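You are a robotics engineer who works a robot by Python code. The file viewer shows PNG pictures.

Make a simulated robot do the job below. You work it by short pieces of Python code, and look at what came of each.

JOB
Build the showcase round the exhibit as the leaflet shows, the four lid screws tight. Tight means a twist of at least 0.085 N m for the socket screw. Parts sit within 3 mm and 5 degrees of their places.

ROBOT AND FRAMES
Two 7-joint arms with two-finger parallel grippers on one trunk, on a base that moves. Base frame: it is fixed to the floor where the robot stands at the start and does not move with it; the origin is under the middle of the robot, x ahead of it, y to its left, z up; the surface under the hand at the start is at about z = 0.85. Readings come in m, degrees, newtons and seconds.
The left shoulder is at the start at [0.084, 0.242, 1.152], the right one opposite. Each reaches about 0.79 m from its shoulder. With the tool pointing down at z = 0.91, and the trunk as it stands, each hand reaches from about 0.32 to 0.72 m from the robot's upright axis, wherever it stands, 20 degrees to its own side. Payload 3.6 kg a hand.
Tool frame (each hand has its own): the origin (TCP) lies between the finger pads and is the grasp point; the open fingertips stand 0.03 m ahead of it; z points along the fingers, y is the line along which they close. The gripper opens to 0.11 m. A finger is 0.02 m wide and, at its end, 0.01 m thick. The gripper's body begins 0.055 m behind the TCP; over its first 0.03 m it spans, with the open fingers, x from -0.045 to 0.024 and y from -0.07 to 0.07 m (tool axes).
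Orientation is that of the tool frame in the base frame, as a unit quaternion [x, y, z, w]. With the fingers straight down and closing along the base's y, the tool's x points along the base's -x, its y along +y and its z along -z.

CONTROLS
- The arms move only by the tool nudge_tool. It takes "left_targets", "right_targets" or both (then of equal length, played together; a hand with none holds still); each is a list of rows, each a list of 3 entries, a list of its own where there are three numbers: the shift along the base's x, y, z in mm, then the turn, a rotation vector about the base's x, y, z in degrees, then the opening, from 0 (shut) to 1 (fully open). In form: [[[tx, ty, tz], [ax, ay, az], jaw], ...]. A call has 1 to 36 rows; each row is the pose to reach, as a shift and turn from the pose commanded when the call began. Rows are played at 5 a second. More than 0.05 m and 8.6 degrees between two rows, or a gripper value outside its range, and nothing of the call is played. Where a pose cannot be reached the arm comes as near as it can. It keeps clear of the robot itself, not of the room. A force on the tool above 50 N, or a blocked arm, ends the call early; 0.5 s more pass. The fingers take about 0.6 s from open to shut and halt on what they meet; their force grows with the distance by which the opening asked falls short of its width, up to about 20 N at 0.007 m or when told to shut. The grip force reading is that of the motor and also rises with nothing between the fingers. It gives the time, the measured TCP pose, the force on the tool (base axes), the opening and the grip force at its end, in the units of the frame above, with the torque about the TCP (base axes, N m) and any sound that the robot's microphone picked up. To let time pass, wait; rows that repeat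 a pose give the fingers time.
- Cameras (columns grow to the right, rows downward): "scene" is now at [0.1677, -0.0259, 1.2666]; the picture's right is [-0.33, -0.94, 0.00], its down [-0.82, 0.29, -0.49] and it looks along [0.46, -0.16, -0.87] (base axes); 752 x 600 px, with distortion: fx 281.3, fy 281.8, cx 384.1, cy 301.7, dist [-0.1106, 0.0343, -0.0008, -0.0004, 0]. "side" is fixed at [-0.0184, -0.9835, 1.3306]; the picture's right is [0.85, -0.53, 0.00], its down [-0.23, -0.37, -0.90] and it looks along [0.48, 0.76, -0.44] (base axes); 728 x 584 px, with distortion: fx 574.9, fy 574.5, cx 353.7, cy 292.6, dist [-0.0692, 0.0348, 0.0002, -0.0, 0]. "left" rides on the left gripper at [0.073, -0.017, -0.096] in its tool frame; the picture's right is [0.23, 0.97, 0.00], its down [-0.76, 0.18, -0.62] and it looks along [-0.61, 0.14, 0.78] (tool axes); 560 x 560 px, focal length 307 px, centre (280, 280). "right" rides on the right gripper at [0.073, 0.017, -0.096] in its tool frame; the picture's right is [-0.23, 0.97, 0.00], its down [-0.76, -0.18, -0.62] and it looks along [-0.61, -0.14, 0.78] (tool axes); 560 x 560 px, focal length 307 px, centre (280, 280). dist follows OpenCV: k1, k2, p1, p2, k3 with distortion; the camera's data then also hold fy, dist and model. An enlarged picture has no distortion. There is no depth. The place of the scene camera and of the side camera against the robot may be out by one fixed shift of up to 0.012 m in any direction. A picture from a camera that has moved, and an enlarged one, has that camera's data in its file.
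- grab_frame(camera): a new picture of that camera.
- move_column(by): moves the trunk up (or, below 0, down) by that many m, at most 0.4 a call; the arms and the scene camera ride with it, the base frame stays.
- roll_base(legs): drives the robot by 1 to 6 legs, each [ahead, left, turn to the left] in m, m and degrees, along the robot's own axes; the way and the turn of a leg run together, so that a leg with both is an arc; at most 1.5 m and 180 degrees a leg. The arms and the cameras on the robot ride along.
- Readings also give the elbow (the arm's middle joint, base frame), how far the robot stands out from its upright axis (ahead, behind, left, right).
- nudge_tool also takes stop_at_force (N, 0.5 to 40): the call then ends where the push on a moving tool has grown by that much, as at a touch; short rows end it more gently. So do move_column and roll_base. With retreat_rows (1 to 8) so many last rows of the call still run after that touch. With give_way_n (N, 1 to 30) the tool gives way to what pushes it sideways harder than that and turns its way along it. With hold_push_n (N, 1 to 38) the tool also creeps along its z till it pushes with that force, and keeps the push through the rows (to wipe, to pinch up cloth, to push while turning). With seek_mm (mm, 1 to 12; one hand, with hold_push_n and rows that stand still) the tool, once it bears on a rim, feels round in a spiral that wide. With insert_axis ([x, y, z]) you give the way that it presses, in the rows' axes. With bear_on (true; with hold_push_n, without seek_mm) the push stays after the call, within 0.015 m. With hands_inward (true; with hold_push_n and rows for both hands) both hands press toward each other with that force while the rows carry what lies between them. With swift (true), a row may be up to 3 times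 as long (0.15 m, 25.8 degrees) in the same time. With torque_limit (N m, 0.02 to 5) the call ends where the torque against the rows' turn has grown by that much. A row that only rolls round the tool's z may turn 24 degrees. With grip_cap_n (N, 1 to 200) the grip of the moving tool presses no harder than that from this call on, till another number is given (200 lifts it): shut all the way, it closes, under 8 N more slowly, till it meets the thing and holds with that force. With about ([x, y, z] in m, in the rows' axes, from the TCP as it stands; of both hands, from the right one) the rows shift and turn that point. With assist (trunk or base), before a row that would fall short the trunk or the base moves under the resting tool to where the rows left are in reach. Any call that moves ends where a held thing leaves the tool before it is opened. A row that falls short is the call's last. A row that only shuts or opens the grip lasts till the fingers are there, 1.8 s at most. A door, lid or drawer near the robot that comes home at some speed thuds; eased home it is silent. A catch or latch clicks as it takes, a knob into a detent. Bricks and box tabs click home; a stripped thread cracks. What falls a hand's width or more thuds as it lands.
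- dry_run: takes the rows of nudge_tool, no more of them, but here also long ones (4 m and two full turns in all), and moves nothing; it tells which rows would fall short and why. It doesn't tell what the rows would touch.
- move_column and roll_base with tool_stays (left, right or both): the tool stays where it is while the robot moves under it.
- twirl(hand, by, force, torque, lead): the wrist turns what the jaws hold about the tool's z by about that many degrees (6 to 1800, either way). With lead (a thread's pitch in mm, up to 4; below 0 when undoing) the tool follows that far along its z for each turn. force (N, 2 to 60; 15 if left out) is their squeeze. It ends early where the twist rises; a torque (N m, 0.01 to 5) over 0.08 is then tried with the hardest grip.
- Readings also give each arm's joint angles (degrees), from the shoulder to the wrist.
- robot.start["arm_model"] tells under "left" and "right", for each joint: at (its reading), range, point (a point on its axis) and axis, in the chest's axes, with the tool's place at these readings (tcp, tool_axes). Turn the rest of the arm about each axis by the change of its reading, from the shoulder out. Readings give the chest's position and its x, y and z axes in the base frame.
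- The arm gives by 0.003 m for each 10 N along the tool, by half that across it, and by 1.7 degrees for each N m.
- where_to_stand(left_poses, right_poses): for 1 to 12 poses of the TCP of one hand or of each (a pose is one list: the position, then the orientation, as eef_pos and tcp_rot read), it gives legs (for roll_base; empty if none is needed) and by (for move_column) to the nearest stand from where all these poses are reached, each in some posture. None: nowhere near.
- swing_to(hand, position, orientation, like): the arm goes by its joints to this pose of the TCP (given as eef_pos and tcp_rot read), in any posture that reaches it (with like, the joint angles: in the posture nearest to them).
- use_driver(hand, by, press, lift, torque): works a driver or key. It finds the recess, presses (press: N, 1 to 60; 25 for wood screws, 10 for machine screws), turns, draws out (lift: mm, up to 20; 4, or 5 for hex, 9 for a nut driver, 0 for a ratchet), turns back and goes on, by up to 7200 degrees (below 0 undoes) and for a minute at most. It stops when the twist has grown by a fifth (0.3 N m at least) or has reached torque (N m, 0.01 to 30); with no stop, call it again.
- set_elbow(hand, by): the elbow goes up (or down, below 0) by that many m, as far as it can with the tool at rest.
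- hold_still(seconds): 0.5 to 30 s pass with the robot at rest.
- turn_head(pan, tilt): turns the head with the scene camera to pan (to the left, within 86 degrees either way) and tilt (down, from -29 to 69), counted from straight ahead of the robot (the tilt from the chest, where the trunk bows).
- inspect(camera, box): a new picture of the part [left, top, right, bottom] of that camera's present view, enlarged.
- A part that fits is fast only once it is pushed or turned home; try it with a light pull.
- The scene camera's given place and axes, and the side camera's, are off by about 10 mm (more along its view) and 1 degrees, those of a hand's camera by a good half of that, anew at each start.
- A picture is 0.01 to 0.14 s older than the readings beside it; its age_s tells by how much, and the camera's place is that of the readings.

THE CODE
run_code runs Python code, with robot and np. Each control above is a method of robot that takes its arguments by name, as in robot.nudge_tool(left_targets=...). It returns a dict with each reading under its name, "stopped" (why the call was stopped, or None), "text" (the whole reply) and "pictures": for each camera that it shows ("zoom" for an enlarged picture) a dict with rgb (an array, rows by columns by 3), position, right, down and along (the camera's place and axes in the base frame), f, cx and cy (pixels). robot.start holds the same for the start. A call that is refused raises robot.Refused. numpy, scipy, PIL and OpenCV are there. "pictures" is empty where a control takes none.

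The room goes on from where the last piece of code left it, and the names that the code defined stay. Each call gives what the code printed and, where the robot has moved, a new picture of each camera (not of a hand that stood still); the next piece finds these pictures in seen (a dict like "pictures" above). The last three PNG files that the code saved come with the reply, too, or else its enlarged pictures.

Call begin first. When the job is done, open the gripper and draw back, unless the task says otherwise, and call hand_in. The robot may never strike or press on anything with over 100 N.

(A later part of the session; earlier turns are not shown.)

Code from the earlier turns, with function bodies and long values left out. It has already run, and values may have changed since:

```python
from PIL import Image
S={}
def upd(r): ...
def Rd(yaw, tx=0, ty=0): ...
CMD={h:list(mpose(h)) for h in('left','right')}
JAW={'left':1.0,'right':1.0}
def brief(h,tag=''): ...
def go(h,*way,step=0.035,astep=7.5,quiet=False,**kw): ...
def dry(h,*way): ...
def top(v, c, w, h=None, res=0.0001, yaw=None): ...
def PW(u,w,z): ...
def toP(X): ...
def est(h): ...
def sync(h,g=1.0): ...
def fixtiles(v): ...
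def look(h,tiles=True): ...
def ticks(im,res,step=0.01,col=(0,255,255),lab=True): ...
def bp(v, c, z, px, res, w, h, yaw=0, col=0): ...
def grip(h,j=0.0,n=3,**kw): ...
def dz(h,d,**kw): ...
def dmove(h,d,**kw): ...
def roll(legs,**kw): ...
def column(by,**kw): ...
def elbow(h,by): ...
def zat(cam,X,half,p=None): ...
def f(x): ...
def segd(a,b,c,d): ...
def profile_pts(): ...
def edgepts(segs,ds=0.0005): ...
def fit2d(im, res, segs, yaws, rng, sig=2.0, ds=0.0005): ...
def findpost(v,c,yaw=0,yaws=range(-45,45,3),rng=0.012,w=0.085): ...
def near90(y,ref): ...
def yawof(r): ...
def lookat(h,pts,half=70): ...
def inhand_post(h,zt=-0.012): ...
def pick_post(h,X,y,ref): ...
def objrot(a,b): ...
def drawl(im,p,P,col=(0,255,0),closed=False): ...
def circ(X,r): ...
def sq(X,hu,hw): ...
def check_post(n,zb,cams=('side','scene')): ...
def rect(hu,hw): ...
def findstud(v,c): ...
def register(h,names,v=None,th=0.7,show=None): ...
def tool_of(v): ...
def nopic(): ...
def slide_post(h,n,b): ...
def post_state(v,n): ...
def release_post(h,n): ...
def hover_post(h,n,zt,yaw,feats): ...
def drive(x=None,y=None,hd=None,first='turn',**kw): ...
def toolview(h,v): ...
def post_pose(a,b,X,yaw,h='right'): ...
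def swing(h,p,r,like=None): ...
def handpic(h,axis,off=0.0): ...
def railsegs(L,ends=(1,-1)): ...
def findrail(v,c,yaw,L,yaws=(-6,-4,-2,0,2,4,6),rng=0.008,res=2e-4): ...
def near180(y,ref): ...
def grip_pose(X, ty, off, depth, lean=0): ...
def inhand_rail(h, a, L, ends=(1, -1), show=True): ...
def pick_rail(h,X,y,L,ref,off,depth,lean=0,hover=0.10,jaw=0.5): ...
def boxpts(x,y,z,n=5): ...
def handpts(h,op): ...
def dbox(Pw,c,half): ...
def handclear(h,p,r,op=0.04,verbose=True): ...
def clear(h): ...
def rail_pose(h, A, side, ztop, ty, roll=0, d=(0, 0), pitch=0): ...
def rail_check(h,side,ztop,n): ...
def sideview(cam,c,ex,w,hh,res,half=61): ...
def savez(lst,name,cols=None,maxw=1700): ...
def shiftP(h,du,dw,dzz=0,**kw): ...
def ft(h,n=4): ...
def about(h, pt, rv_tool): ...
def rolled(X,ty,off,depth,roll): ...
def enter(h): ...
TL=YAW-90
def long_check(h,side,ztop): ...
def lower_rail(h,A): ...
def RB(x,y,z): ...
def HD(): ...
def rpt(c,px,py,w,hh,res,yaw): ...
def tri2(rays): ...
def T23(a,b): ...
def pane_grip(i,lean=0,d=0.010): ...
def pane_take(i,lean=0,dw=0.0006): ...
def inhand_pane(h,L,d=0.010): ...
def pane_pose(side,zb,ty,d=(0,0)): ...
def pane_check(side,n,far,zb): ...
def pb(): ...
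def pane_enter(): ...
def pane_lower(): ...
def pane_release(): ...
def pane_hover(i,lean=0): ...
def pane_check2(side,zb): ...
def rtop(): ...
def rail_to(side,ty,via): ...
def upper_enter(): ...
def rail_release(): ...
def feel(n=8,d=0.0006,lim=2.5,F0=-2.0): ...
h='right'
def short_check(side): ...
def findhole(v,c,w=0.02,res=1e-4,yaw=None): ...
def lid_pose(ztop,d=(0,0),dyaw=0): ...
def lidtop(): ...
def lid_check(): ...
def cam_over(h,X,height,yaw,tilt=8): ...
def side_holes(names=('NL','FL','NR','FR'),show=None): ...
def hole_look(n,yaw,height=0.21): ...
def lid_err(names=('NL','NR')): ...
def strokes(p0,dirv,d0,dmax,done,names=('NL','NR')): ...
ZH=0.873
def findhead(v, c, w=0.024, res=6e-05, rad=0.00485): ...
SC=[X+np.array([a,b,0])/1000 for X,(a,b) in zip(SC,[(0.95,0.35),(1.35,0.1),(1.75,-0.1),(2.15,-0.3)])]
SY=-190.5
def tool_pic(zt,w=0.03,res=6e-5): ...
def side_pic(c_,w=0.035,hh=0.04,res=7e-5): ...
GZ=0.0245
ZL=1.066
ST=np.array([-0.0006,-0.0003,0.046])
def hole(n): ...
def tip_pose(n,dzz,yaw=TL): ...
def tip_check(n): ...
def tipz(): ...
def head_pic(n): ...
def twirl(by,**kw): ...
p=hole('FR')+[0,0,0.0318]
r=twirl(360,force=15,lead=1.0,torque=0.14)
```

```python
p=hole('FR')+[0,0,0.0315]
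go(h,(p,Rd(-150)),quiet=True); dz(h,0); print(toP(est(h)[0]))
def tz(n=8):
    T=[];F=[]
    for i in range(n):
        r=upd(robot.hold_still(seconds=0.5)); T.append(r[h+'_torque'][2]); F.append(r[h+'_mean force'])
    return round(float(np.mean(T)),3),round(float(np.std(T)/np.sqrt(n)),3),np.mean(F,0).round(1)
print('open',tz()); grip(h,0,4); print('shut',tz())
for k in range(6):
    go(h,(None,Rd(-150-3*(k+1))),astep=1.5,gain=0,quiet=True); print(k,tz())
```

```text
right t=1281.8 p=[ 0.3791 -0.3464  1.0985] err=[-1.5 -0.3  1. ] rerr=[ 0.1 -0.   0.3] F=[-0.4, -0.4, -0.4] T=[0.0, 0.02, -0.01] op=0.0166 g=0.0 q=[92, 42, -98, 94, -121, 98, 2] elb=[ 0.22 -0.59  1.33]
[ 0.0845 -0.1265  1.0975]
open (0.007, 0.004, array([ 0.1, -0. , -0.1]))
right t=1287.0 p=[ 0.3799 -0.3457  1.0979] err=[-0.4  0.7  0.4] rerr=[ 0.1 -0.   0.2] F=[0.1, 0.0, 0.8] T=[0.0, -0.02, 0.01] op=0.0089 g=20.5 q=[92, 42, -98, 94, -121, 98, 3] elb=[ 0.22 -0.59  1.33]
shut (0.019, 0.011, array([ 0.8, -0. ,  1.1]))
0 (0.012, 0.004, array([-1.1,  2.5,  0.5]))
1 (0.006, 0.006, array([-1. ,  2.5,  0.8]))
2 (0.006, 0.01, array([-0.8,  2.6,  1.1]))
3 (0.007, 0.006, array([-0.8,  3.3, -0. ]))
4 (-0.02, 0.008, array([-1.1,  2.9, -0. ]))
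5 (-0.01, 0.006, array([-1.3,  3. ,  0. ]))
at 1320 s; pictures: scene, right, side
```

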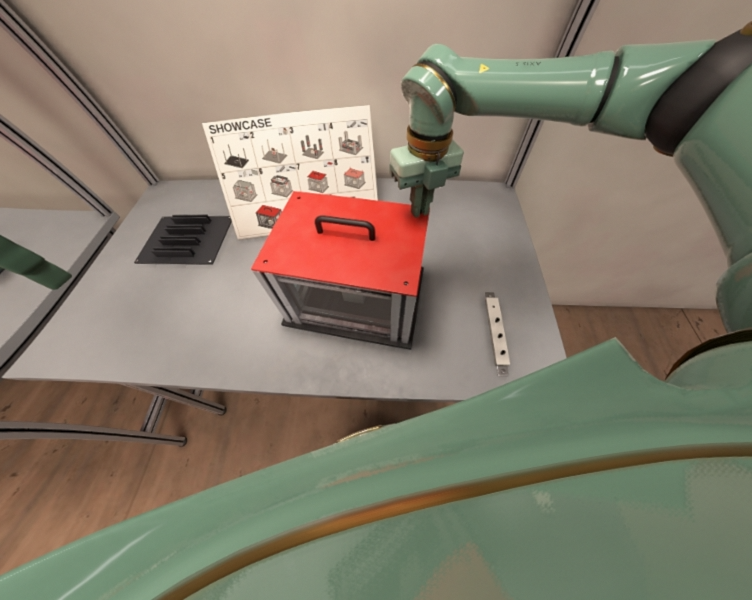

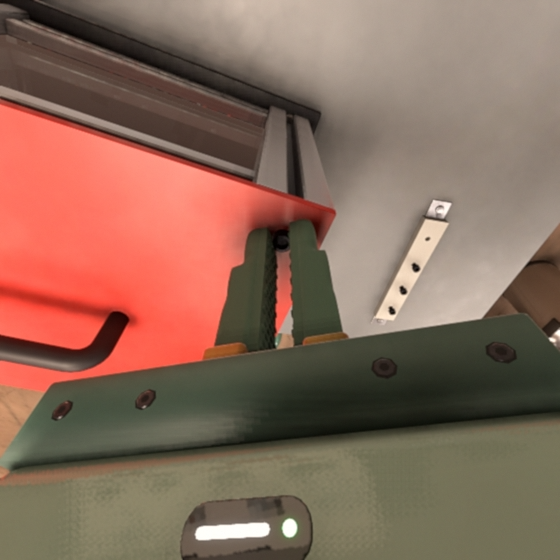

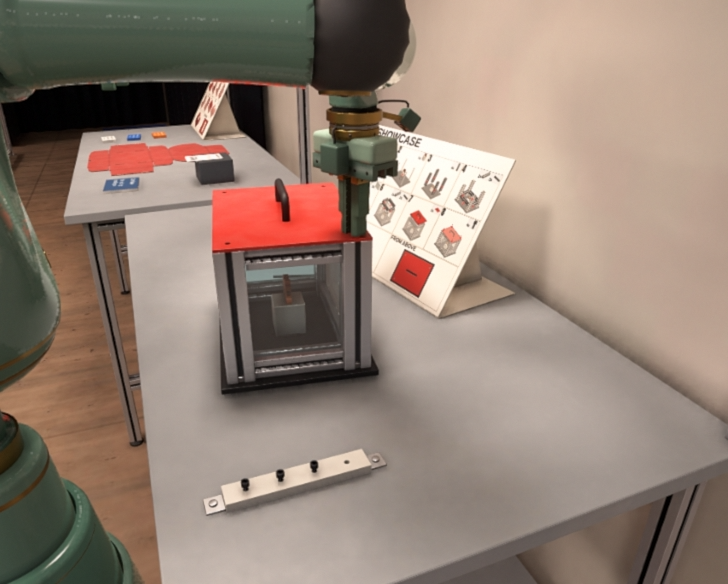

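```python
def sock_pic(n,ztop=ZL+0.0063):
    X=hole(n); X[2]=ztop; v=lookat(h,[X],47); im=top(v,X,0.014,res=3.5e-5)[0].astype(float)
    return (255*(np.clip(im,0,90)/90)**0.7).astype(np.uint8)
ims=[sock_pic('FR')]
for k in range(3):
    r=go(h,(None,Rd(-168-20*(k+1))),astep=4,gain=0,torque_limit=0.06); print(S[h+'_torque'],r['stopped']); ims.append(sock_pic('FR'))
    if r['bad']: break
savez(ims,'a.png',4)
```

```text
right t=1322.4 p=[ 0.3786 -0.3448  1.0973] err=[-1.7  1.6 -0.2] rerr=[ 0.3 -0.   0.2] F=[-1.8, 2.6, -0.8] T=[0.11, 0.05, 0.05] op=0.0088 g=20.0 q=[89, 43, -93, 94, -124, 101, 39] elb=[ 0.22 -0.59  1.32]
[0.11, 0.05, 0.05] None
right t=1323.7 p=[ 0.3802 -0.3456  1.0977] err=[-0.1  0.8  0.2] rerr=[ 0.6 -0.  -0.2] F=[1.1, 2.8, 0.1] T=[0.03, 0.02, 0.06] op=0.0089 g=19.5 q=[87, 43, -90, 94, -127, 103, 58] elb=[ 0.22 -0.59  1.31]
[0.03, 0.02, 0.06] None
right t=1324.9 p=[ 0.3799 -0.3454  1.0977] err=[-0.4  1.   0.2] rerr=[ 0.3 -0.4  0.1] F=[1.5, 3.1, 0.4] T=[0.06, -0.03, 0.06] op=0.0088 g=20.1 q=[85, 43, -88, 95, -129, 105, 77] elb=[ 0.22 -0.58  1.3 ]
[0.06, -0.03, 0.06] None
at 1325 s; pictures: scene, right, side, a.png
```

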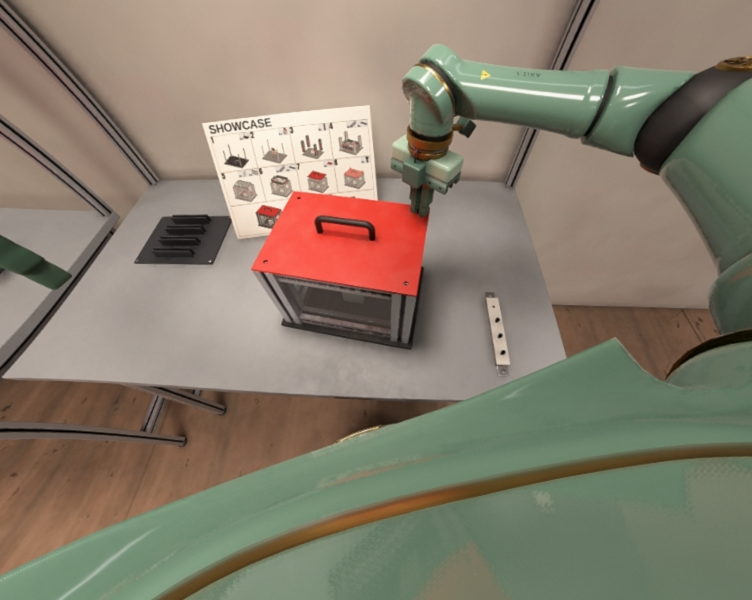

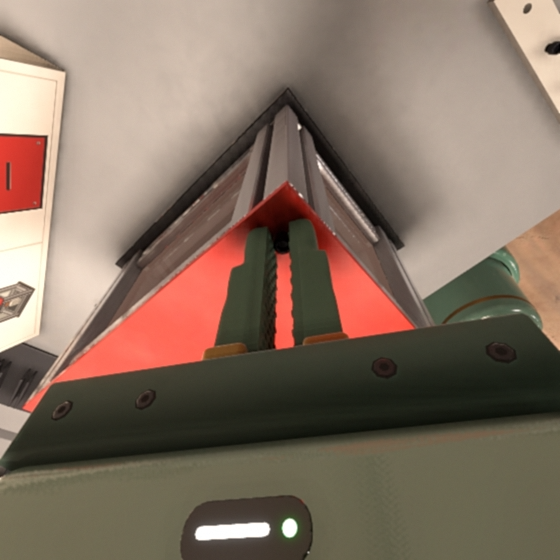

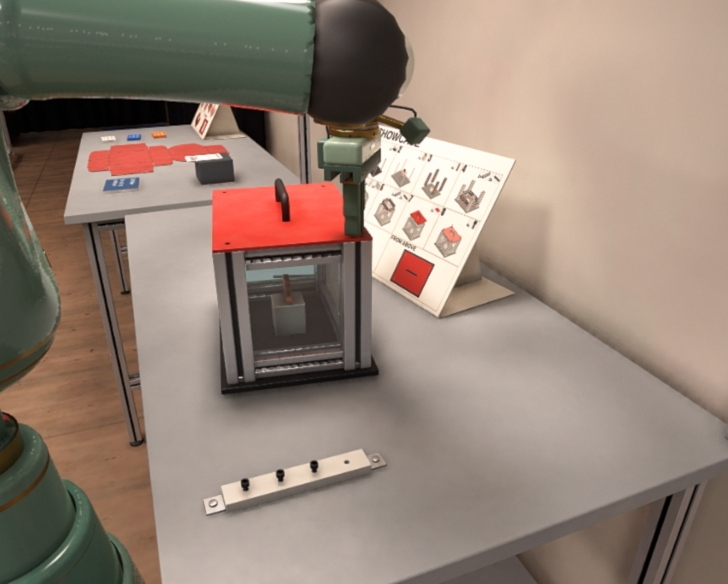

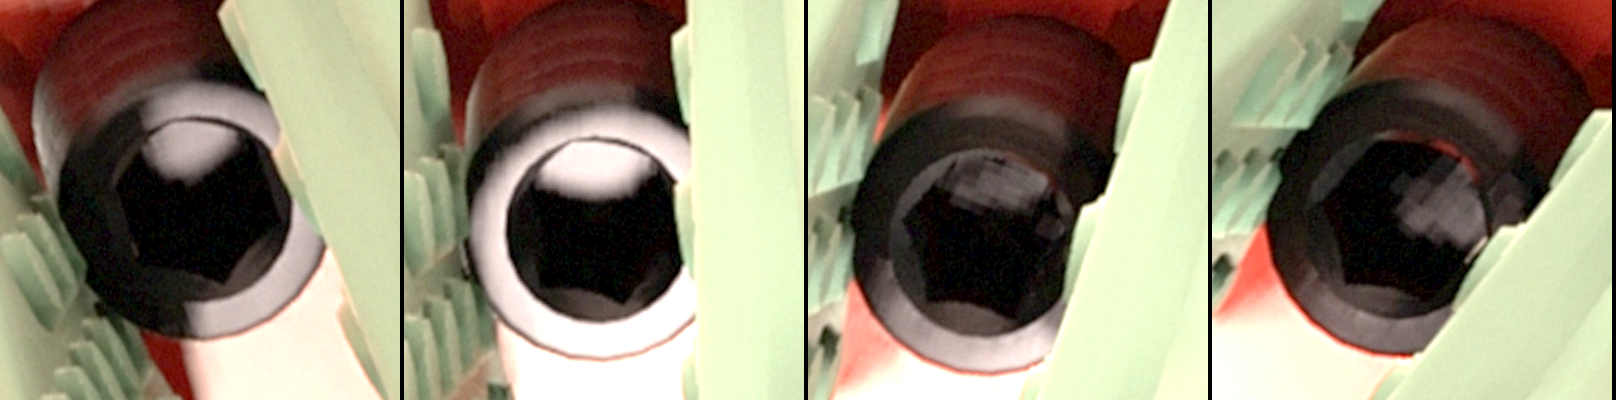

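```python
grip(h,0.2,3)
r=dz(h,0.04,stop_at_force=6,step=0.01)
print(r['bad'])
r=dz(h,0.04)
print(SC,GZ,SY,ST,ZH, S['right_joints'] if 'right_joints' in S else list(S.keys()))
```

```text
right t=1325.9 p=[ 0.3794 -0.3468  1.0986] err=[-0.9 -0.4  1.1] rerr=[ 0.2 -0.1  0.1] F=[0.1, 0.3, -0.1] T=[0.0, 0.01, 0.01] op=0.0218 g=0.0 q=[85, 43, -88, 94, -129, 105, 77] elb=[ 0.22 -0.59  1.31]
right t=1328.0 p=[ 0.3793 -0.345   1.1393] err=[-1.   1.4  1.8] rerr=[ 0.2 -0.1  0.1] F=[0.4, 0.4, 0.1] T=[0.0, -0.01, 0.03] op=0.0218 g=0.0 q=[90, 43, -88, 95, -128, 110, 75] elb=[ 0.22 -0.59  1.33]
False
right t=1328.8 p=[ 0.3796 -0.3467  1.1783] err=[-0.5 -0.6  0.6] rerr=[ 0.2 -0.2  0.1] F=[-0.1, -0.6, 0.0] T=[-0.03, -0.03, -0.01] op=0.0218 g=0.2 q=[95, 43, -87, 95, -126, 115, 73] elb=[ 0.22 -0.59  1.35]
[array([ 0.2556, -0.5251,  0.873 ]), array([ 0.2163, -0.518 ,  0.873 ]), array([ 0.177 , -0.5107,  0.873 ]), array([ 0.1376, -0.5034,  0.873 ])] 0.0245 -190.5 [-0.0006 -0.0003  0.046 ] 0.873 ['stopped', 'clock', 'left_eef_pos', 'left_tcp_rot', 'left_wrist_force', 'left_torque', 'left_opening', 'left_grasp_force', 'left_joint angles', 'left_elbow', 'right_eef_pos', 'right_tcp_rot', 'right_wrist_force', 'right_torque', 'right_opening', 'right_grasp_force', 'right_joint angles', 'right_elbow', 'trunk travel left (down, up)', 'robot x, y, heading', 'stands out', 'chest position', 'chest axes', 'head pan, tilt', 'arm_model', "right joints allow a turn about the tool's z of", 'right hand out of reach, approached as far as the arm can', 'left_mean force', 'right_mean force', "left joints allow a turn about the tool's z of", 'stopped in row 9 (left hand)', 'stopped in row 16 (right hand)', 'stopped in row 1 (right hand)', 'stopped in row 13 (right hand)', 'stopped in row 12 (right hand)', 'stopped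 in row 14 (right hand)', 'stopped in row 15 (left hand)', 'stopped in row 14 (left hand)', 'stopped in row 16 (left hand)', 'stopped in row 6 (left hand)', 'stopped in row 5 (right hand)', 'stopped in row 15 (right hand)', 'stopped in row 19 (right hand)', 'fingers rolled', 'strokes']
at 1329 s; pictures: scene, right, side
```

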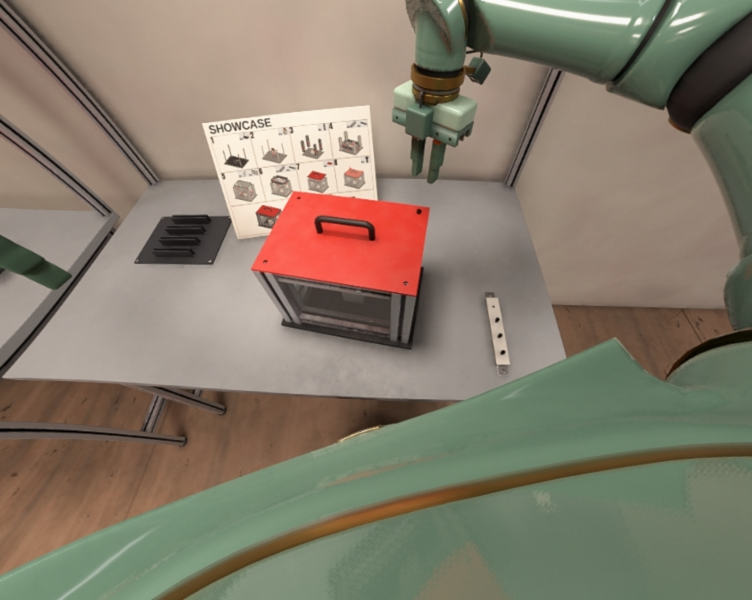

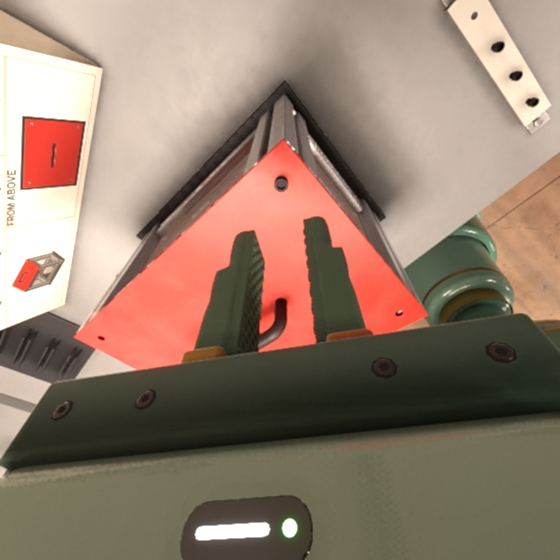

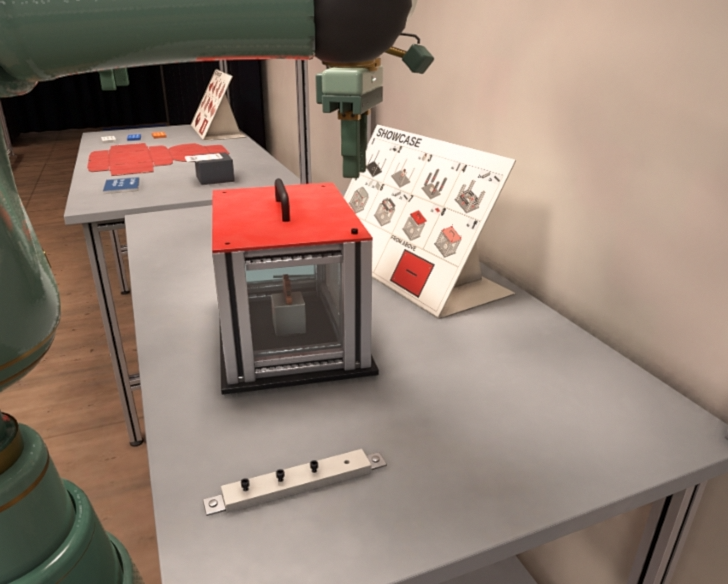

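```python
i=1
p1=SC[i]+[0,0,GZ+0.03]
dry(h,((p1[0],p1[1],1.16),Rd(SY),0.2),(p1,Rd(SY),0.2))
```

```text
every row is in reach
at 1329 s; pictures: scene, side
```

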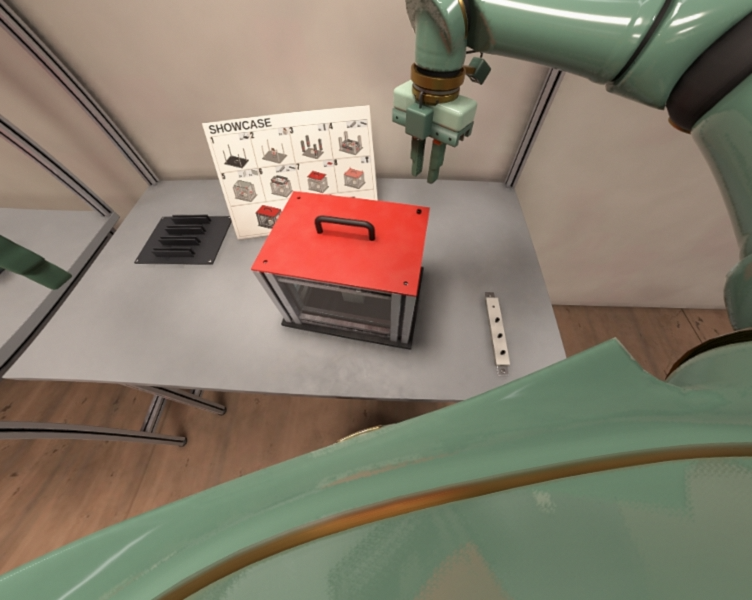

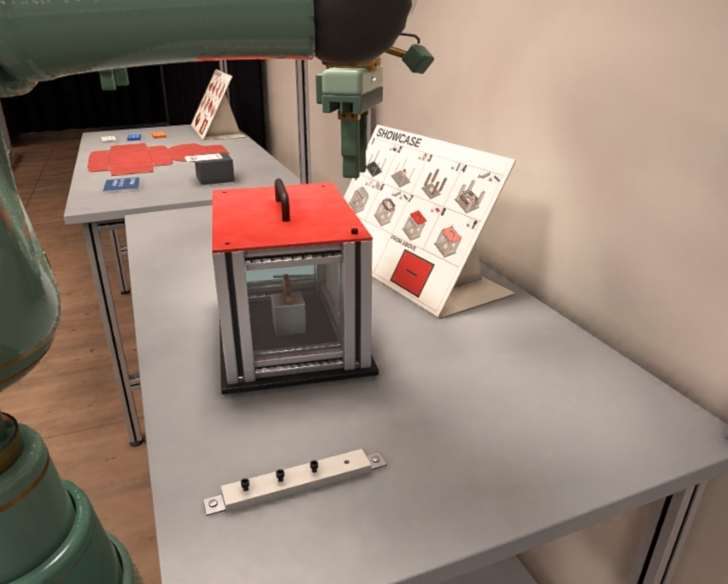

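```python
r=go(h,((p1[0],p1[1],1.16),Rd(SY),0.2),(p1,Rd(SY),0.2))
if not r['bad']:
    r=go(h,(p1,Rd(SY),0.2))
    a,_=tool_pic(GZ+0.03)
    r=go(h,(SC[i]+[0,0,GZ],Rd(SY),0.2),stop_at_force=4,step=0.01)
    b,_=tool_pic(GZ)
    print(est(h)[0]-SC[i])
    Image.fromarray(np.hstack([a,b])).save('a.png')
```

```text
right t=1332.7 p=[ 0.2164 -0.5183  0.9284] err=[ 0.1 -0.3  0.9] rerr=[0.  0.  0.2] F=[-1.0, -0.8, -0.2] T=[-0.02, -0.03, 0.0] op=0.0218 g=0.1 q=[69, 74, -109, 118, -137, 67, 55] elb=[ 0.09 -0.72  1.29]
right t=1333.2 p=[ 0.2159 -0.5181  0.928 ] err=[-0.4 -0.1  0.5] rerr=[-0.  -0.   0.2] F=[0.7, -0.5, 0.8] T=[0.02, -0.02, 0.0] op=0.0218 g=0.1 q=[69, 74, -109, 118, -138, 67, 56] elb=[ 0.09 -0.72  1.29]
right t=1334.8 p=[ 0.2166 -0.5186  0.8963] err=[ 0.3 -0.6 -1.2] rerr=[0.  0.1 0.2] F=[0.9, 0.7, -0.1] T=[0.0, 0.02, 0.02] op=0.0218 g=0.1 q=[65, 71, -109, 113, -138, 63, 58] elb=[ 0.1  -0.71  1.27]
[-0.0002 -0.0012  0.0238]
at 1335 s; pictures: scene, right, side, a.png
```

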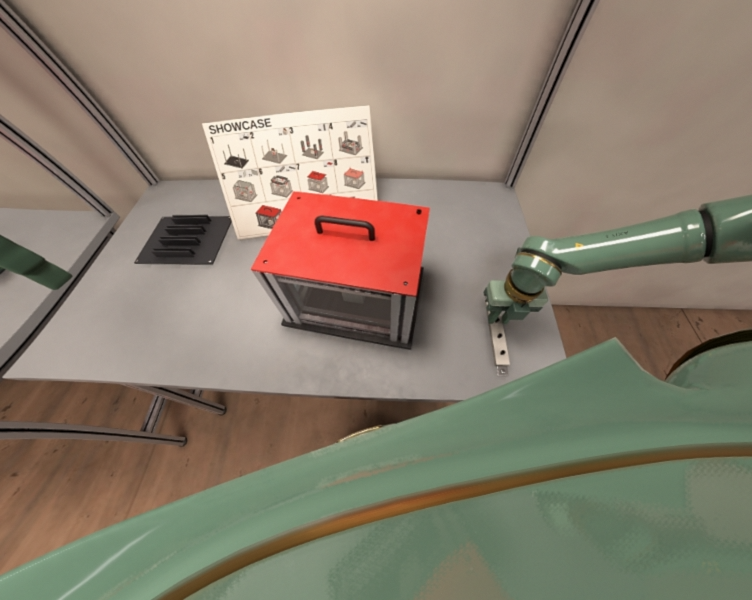

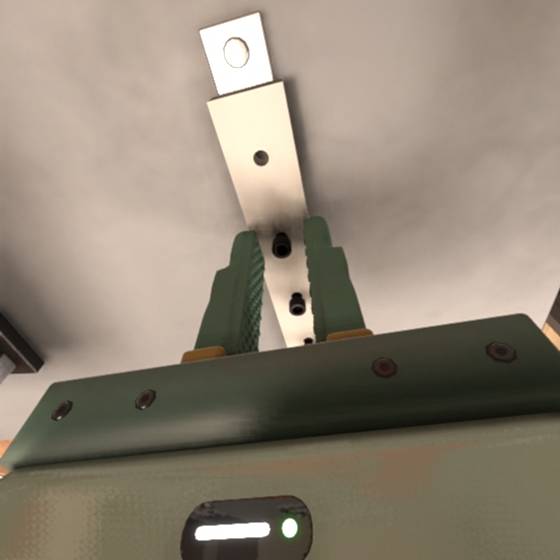

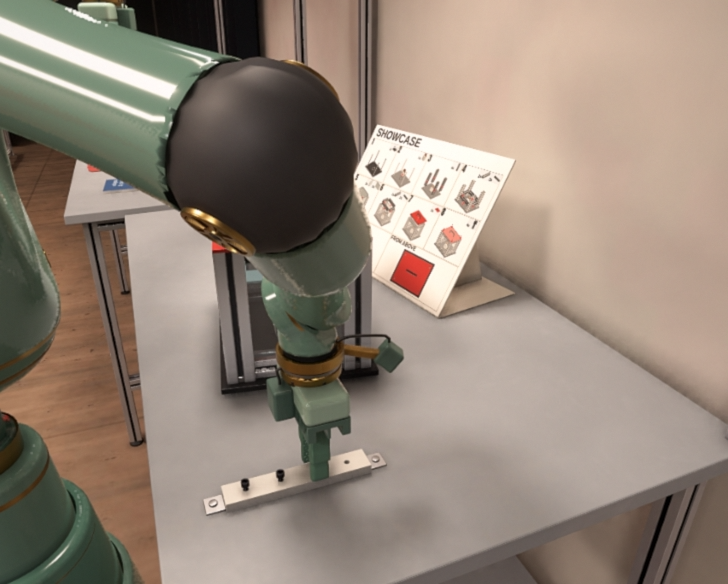

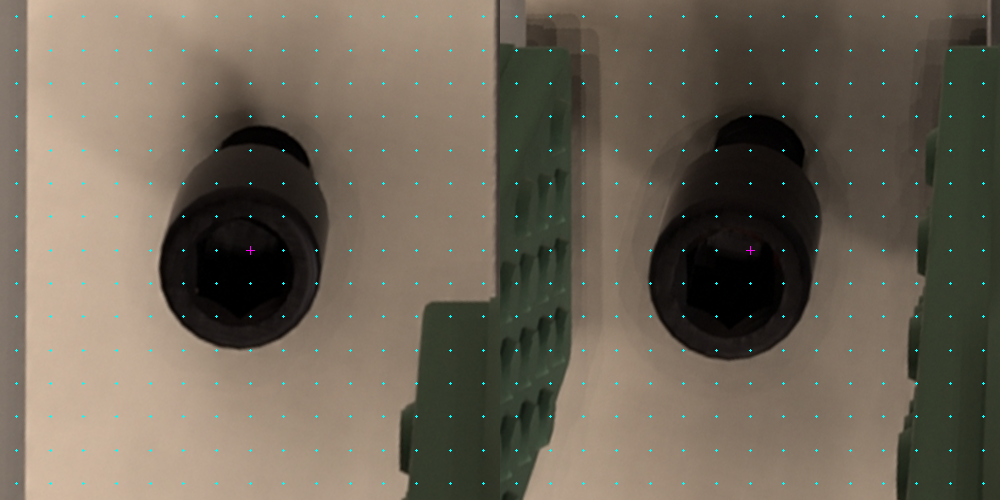

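```python
d=Rd(SY).apply([-0.0012,-0.0011,0]); pc=CMD[h][0]+d+[0,0,0.0005]
go(h,(pc+[0,0,0.008],Rd(SY)),gain=0,quiet=True)
r=go(h,(pc,Rd(SY),0.2),stop_at_force=4,step=0.01,gain=0)
b,_=tool_pic(est(h)[0][2]-ZH)
print(est(h)[0]-SC[i])
Image.fromarray(b).save('a.png')
```

```text
right t=1336.1 p=[ 0.2161 -0.516   0.896 ] err=[ 0.8  1.  -1.8] rerr=[0.  0.1 0.2] F=[0.4, -0.2, -0.2] T=[0.01, -0.01, 0.0] op=0.0218 g=0.0 q=[64, 71, -109, 114, -139, 63, 58] elb=[ 0.1  -0.71  1.27]
[-0.0002  0.0017  0.0238]
at 1336 s; pictures: scene, side, a.png
```

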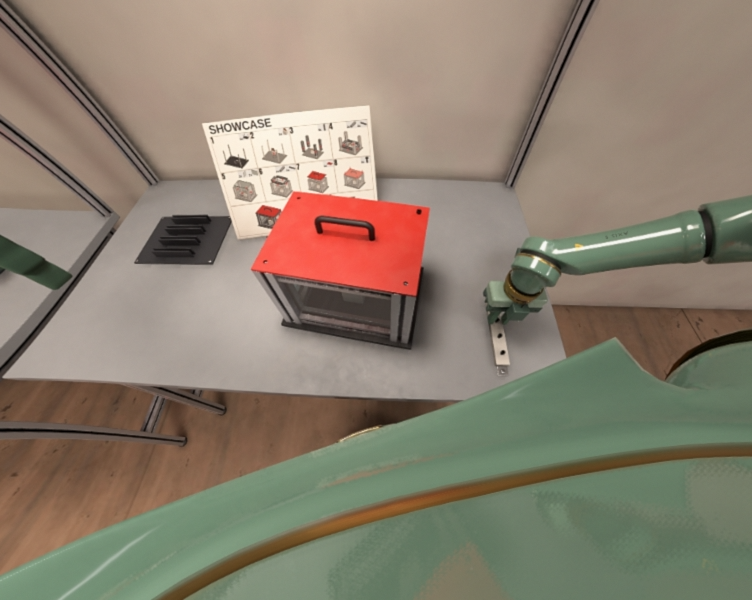

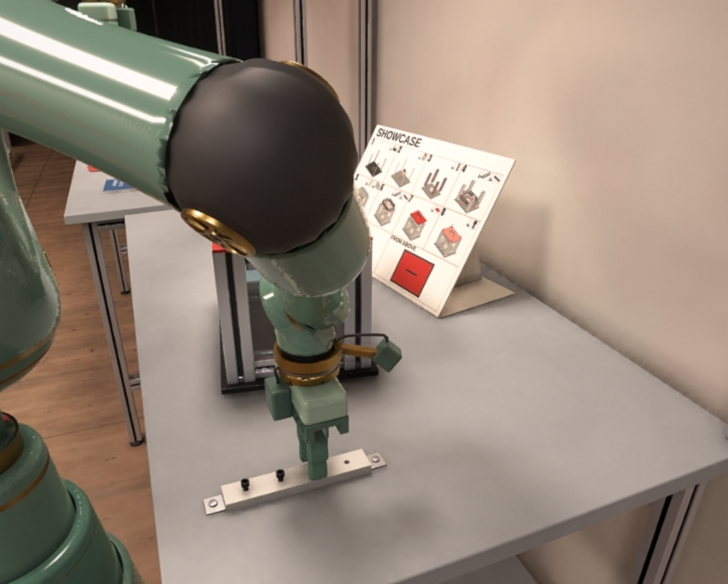

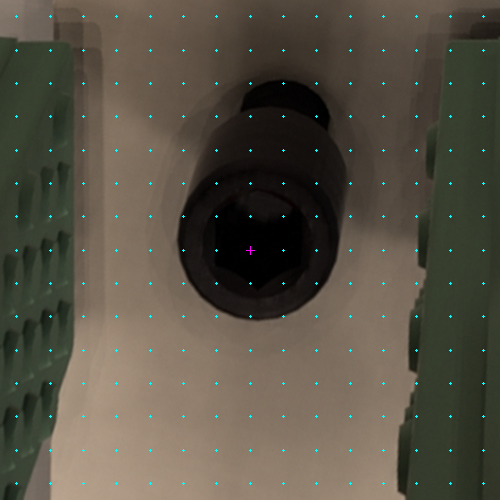

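```python
grip(h,0.0,4)
r=dz(h,0.018,stop_at_force=6,step=0.006,gain=0)
if not r['bad']:
    r=dz(h,0.02,gain=0)
    a,_=tool_pic(0.024,0.03); b,_=tool_pic(0.046,0.03)
    p,rr=est(h)
    c=side_pic(p+rr.apply([0,0,0.035]),0.035,0.035)
    Image.fromarray(np.hstack([a,b,c[:500,:500]])).save('a.png')
```

```text
right t=1337.4 p=[ 0.214  -0.5158  0.8976] err=[-1.3  1.2 -0.2] rerr=[-0.1  0.1 -0.3] F=[0.2, -0.9, 0.3] T=[-0.01, -0.02, 0.02] op=0.0088 g=20.6 q=[64, 71, -109, 114, -139, 63, 59] elb=[ 0.1  -0.71  1.27]
right t=1338.7 p=[ 0.2145 -0.517   0.9158] err=[-0.8  0.   0. ] rerr=[-0.1  0.1 -0.3] F=[-0.2, -0.3, 1.0] T=[-0.01, 0.0, -0.01] op=0.0088 g=20.2 q=[66, 73, -108, 116, -138, 66, 57] elb=[ 0.09 -0.71  1.28]
right t=1339.4 p=[ 0.2139 -0.5171  0.9368] err=[-1.4 -0.1  1. ] rerr=[-0.1  0.1 -0.3] F=[0.0, 0.7, -0.4] T=[-0.03, 0.01, -0.01] op=0.0088 g=20.2 q=[68, 76, -107, 119, -138, 69, 55] elb=[ 0.09 -0.72  1.28]
at 1339 s; pictures: scene, right, side, a.png
```

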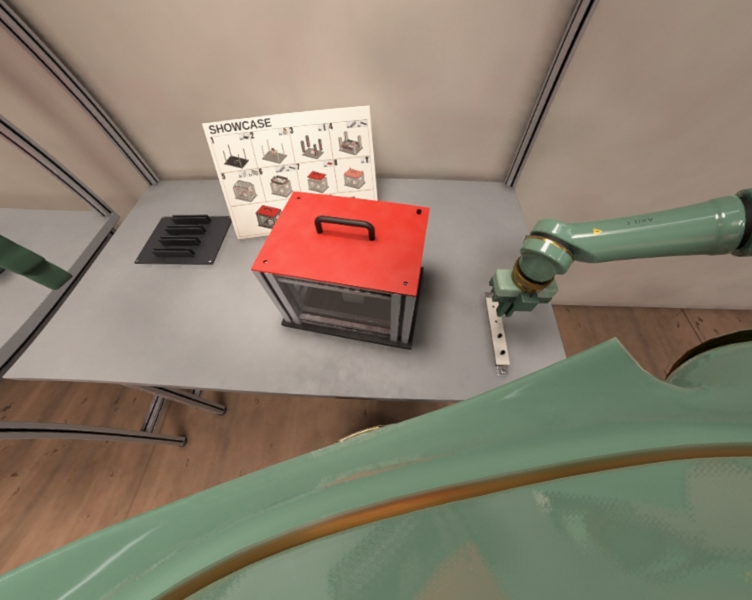

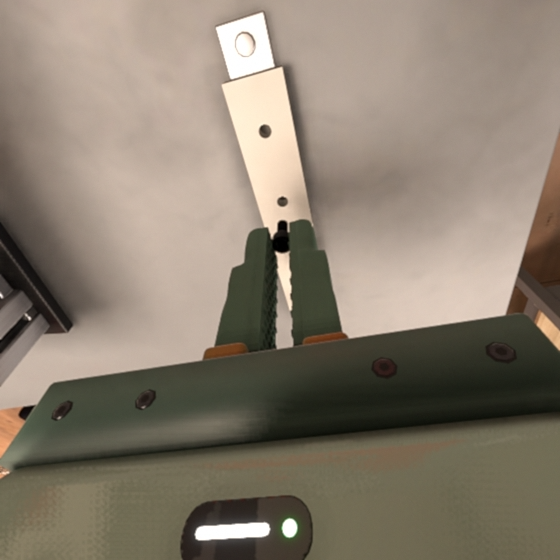

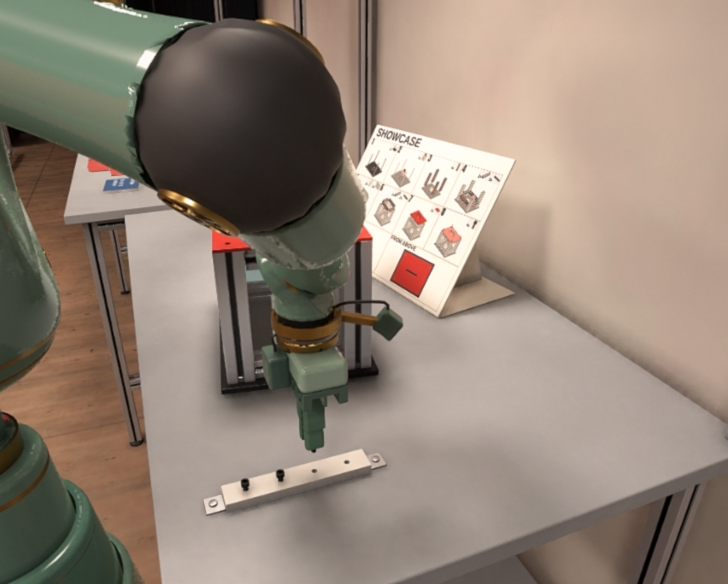

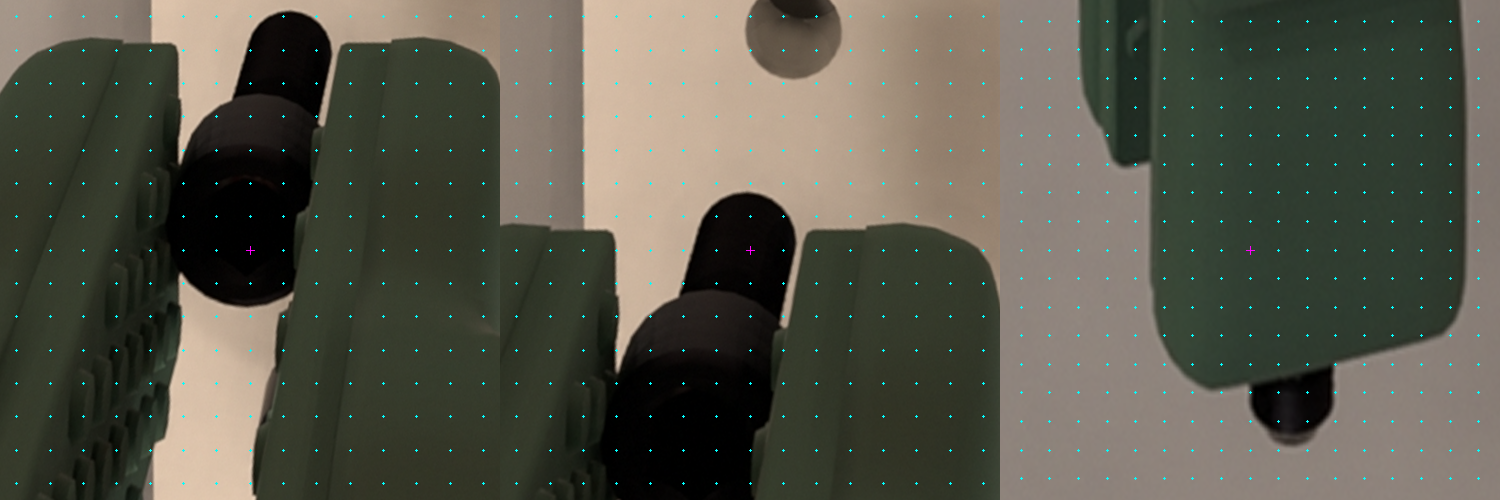

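```python
ST=np.array([0.0008,-0.0002,0.046]); n='NL'
p0=CMD[h][0]
way=[((p0[0],p0[1],1.20),Rd(SY)),((0.26,-0.25,1.20),Rd(-150)),(tip_pose(n,0.085)[0],Rd(TL)),tip_pose(n,0.04)]
dry(h,*way)
```

```text
every row is in reach
at 1339 s; pictures: scene, side
```

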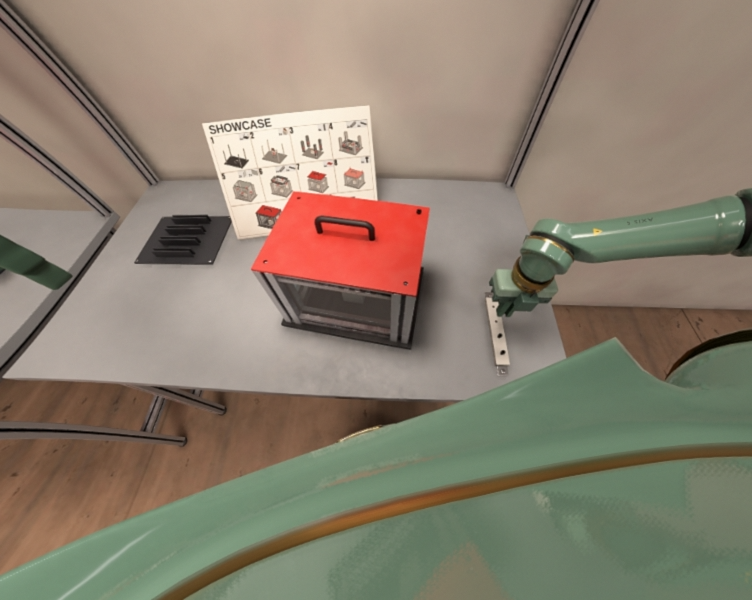

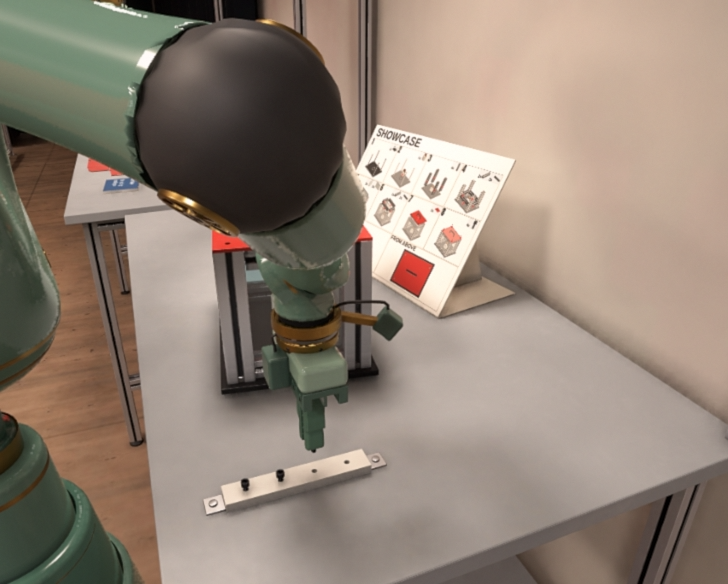

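```python
r=go(h,*way)
if not r['bad']:
    go(h,tip_pose(n,0.015),step=0.01,stop_at_force=4)
    def row(ims):
        H=max(x.shape[0] for x in ims); return np.hstack([np.pad(x,((0,H-x.shape[0]),(0,4),(0,0))) for x in ims])
    Image.fromarray(row(tip_check(n))).save('a.png'); print(tipz())
```

```text
right t=1344.6 p=[ 0.305  -0.0522  1.1517] err=[ 0.1  1.7 -0.3] rerr=[ 0.2 -0.  -0.3] F=[-0.6, -0.1, -0.7] T=[-0.01, -0.01, -0.03] op=0.0088 g=19.8 q=[98, -5, -97, 67, -115, 103, -20] elb=[ 0.23 -0.33  1.36]
right t=1345.9 p=[ 0.305  -0.0547  1.1265] err=[ 0.1 -0.8 -0.5] rerr=[ 0.2 -0.  -0.3] F=[-0.8, 0.6, -0.3] T=[-0.01, 0.02, 0.01] op=0.0088 g=20.3 q=[95, -5, -98, 67, -116, 100, -19] elb=[ 0.23 -0.34  1.35]
14.2
at 1346 s; pictures: scene, right, side, a.png
```

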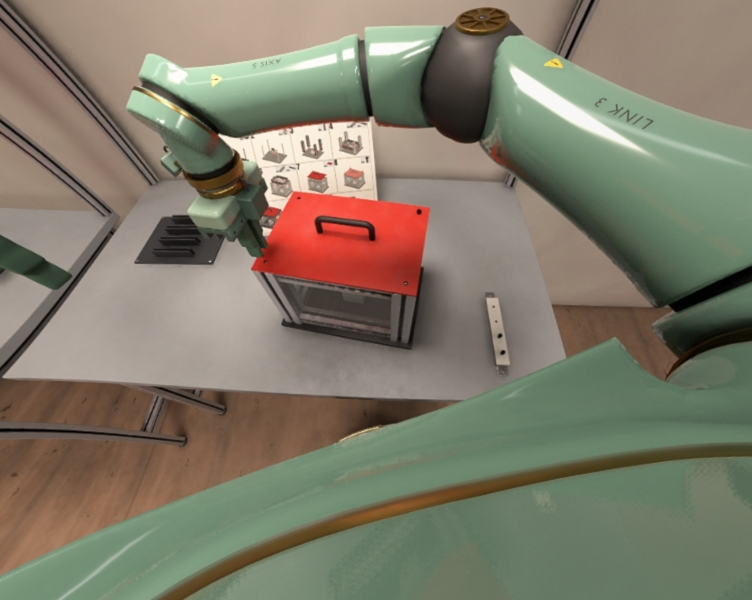

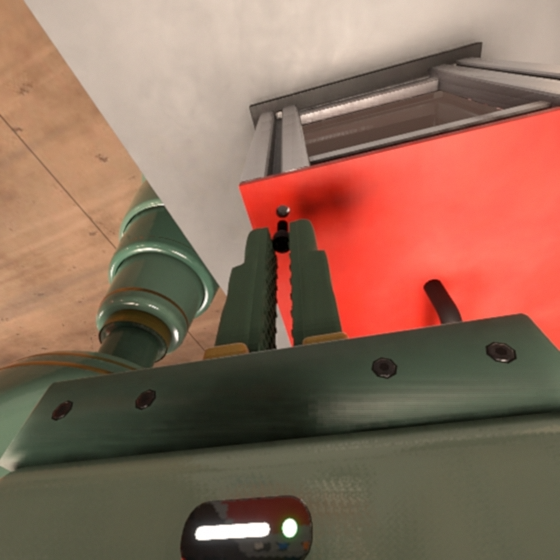

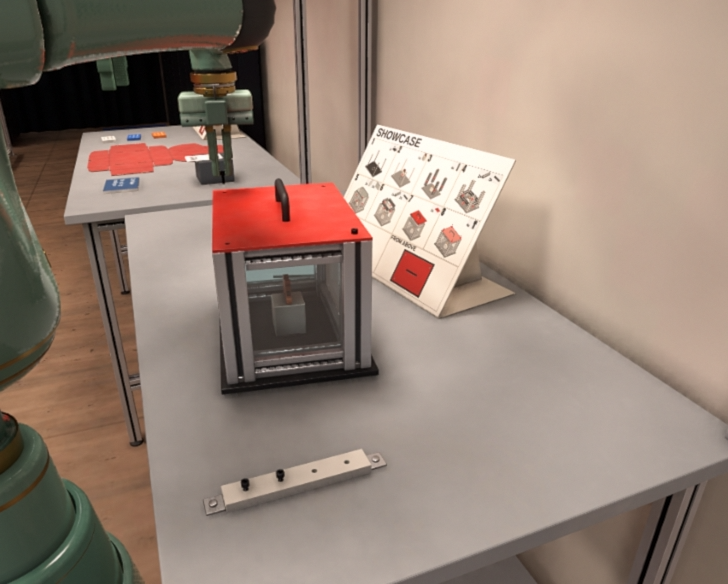

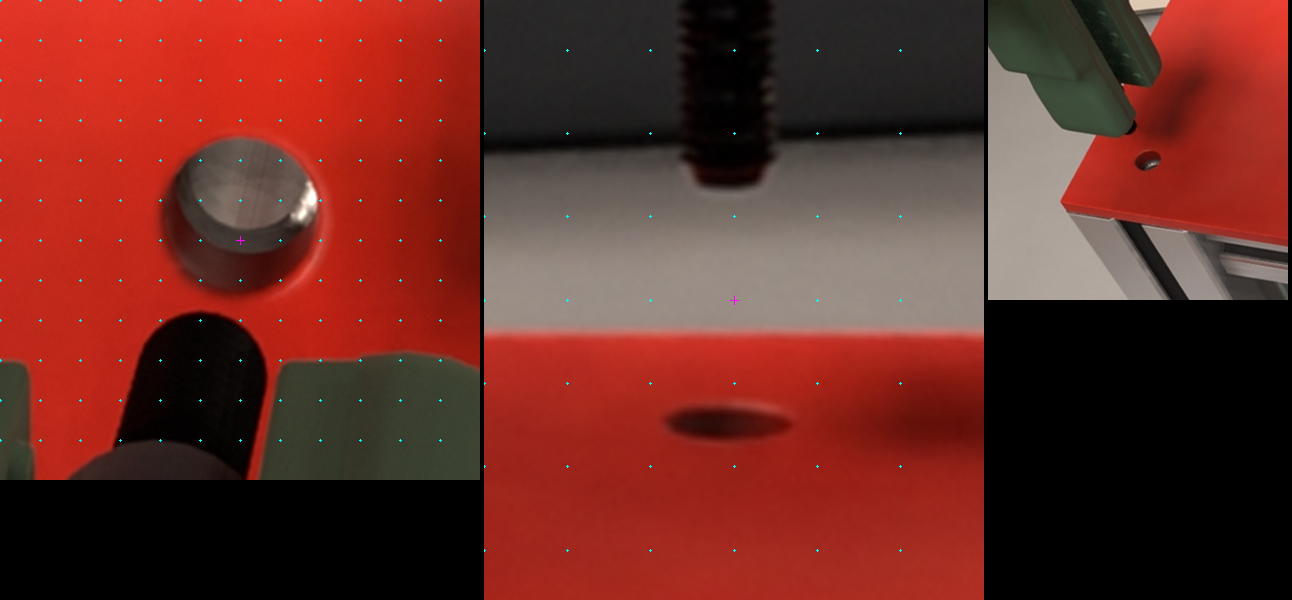

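```python
r=shiftP(h,0,0.3,-11.5,step=0.006,stop_at_force=3)
Image.fromarray(row(tip_check(n))).save('a.png'); print(tipz())
```

```text
right t=1346.7 p=[ 0.306  -0.0531  1.1147] err=[ 1.1  0.7 -0.6] rerr=[-0.1  0.  -0.2] F=[0.0, 0.1, 0.3] T=[-0.01, -0.03, 0.01] op=0.0088 g=19.7 q=[94, -5, -98, 66, -116, 99, -19] elb=[ 0.23 -0.34  1.34]
2.3
at 1347 s; pictures: scene, right, side, a.png
```

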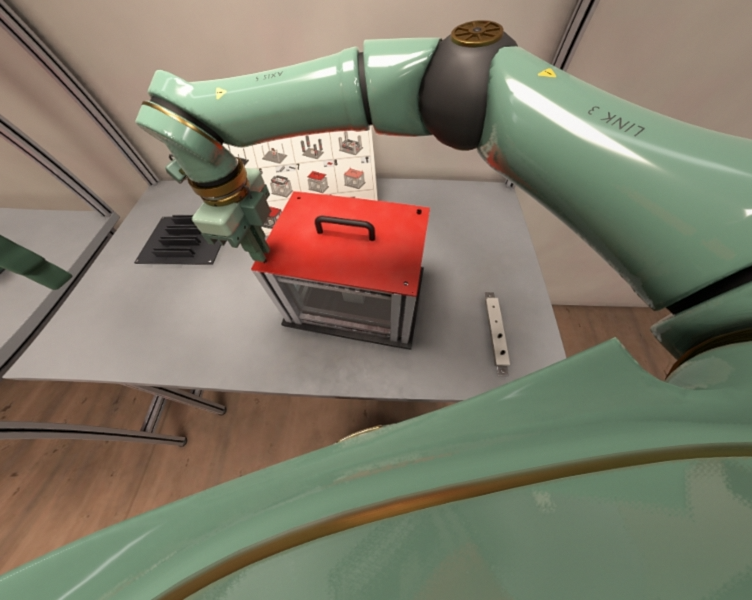

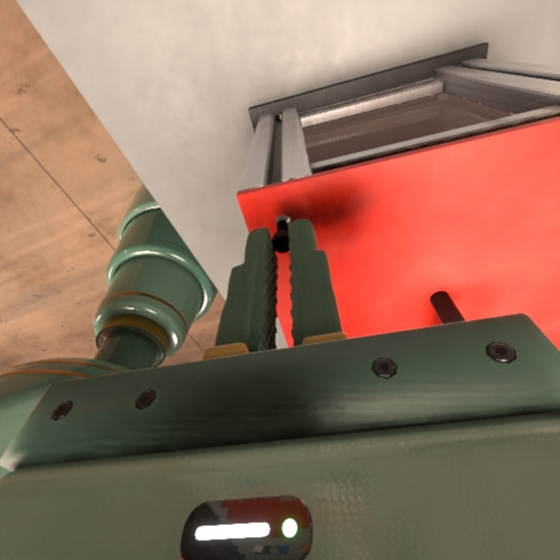

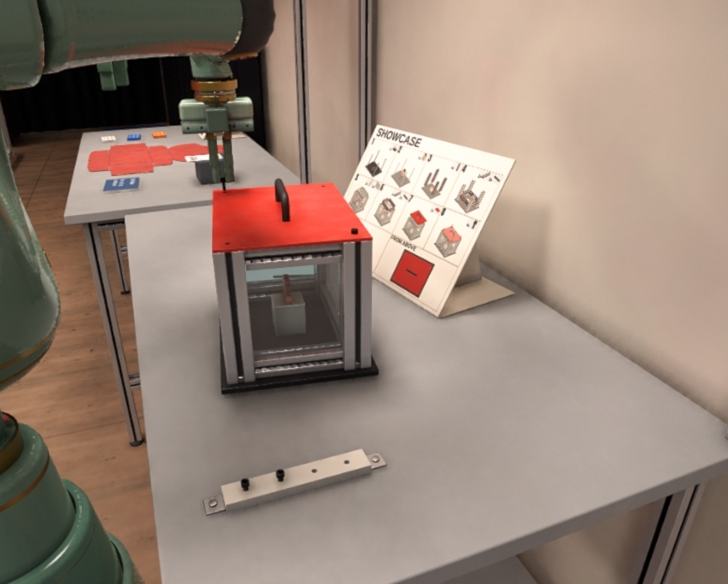

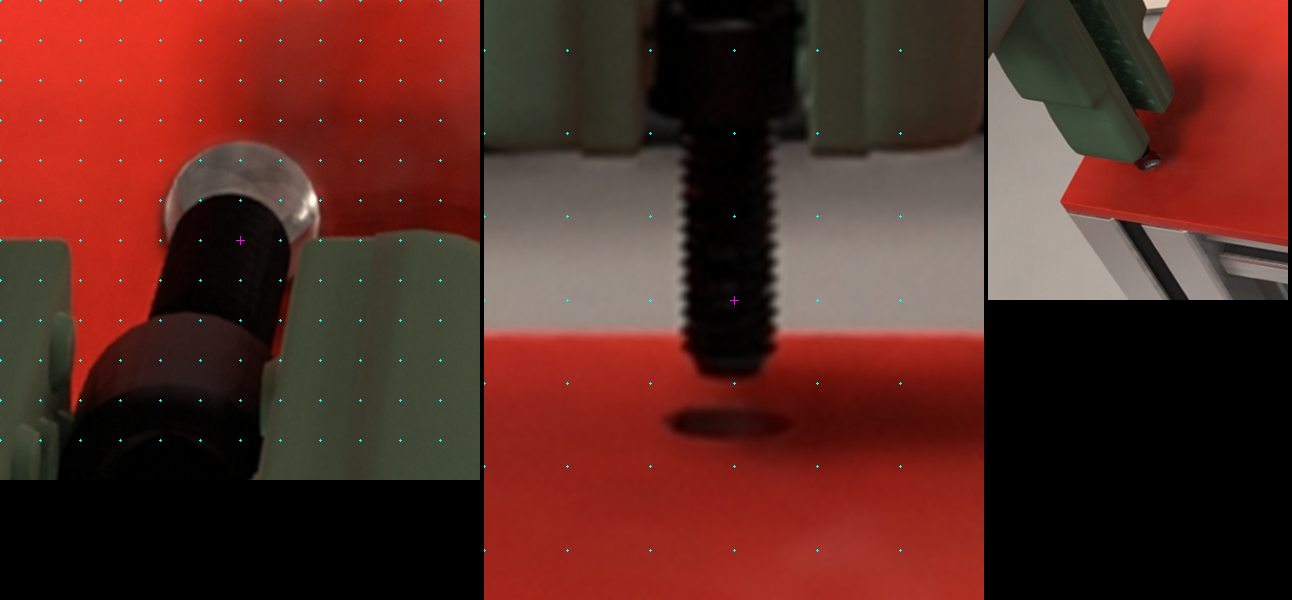

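```python
r=dz(h,-0.0145,step=0.003,stop_at_force=3,gain=0)
print(tipz(), ft(h,4))
Image.fromarray(row(tip_check(n))).save('a.png')
```

```text
>> stopped in row 5 (right hand): the force on the tool changed by as much as was asked; the commanded pose now lies on the row's line, as far along as the tool got
STOP right t=1348.5 p=[ 0.3053 -0.0534  1.1027] err=[  0.4   0.4 -12.6] rerr=[ 0.   0.1 -0.2] F=[-0.9, -2.2, 1.0] T=[-0.06, 0.06, 0.05] op=0.0088 g=20.5 q=[92, -6, -99, 66, -117, 98, -18] elb=[ 0.23 -0.33  1.33]
-9.5 (array([-1.1713, -2.3363,  0.2225]), array([-0.0789,  0.0275, -0.01  ]))
at 1351 s; pictures: scene, right, side, a.png
```

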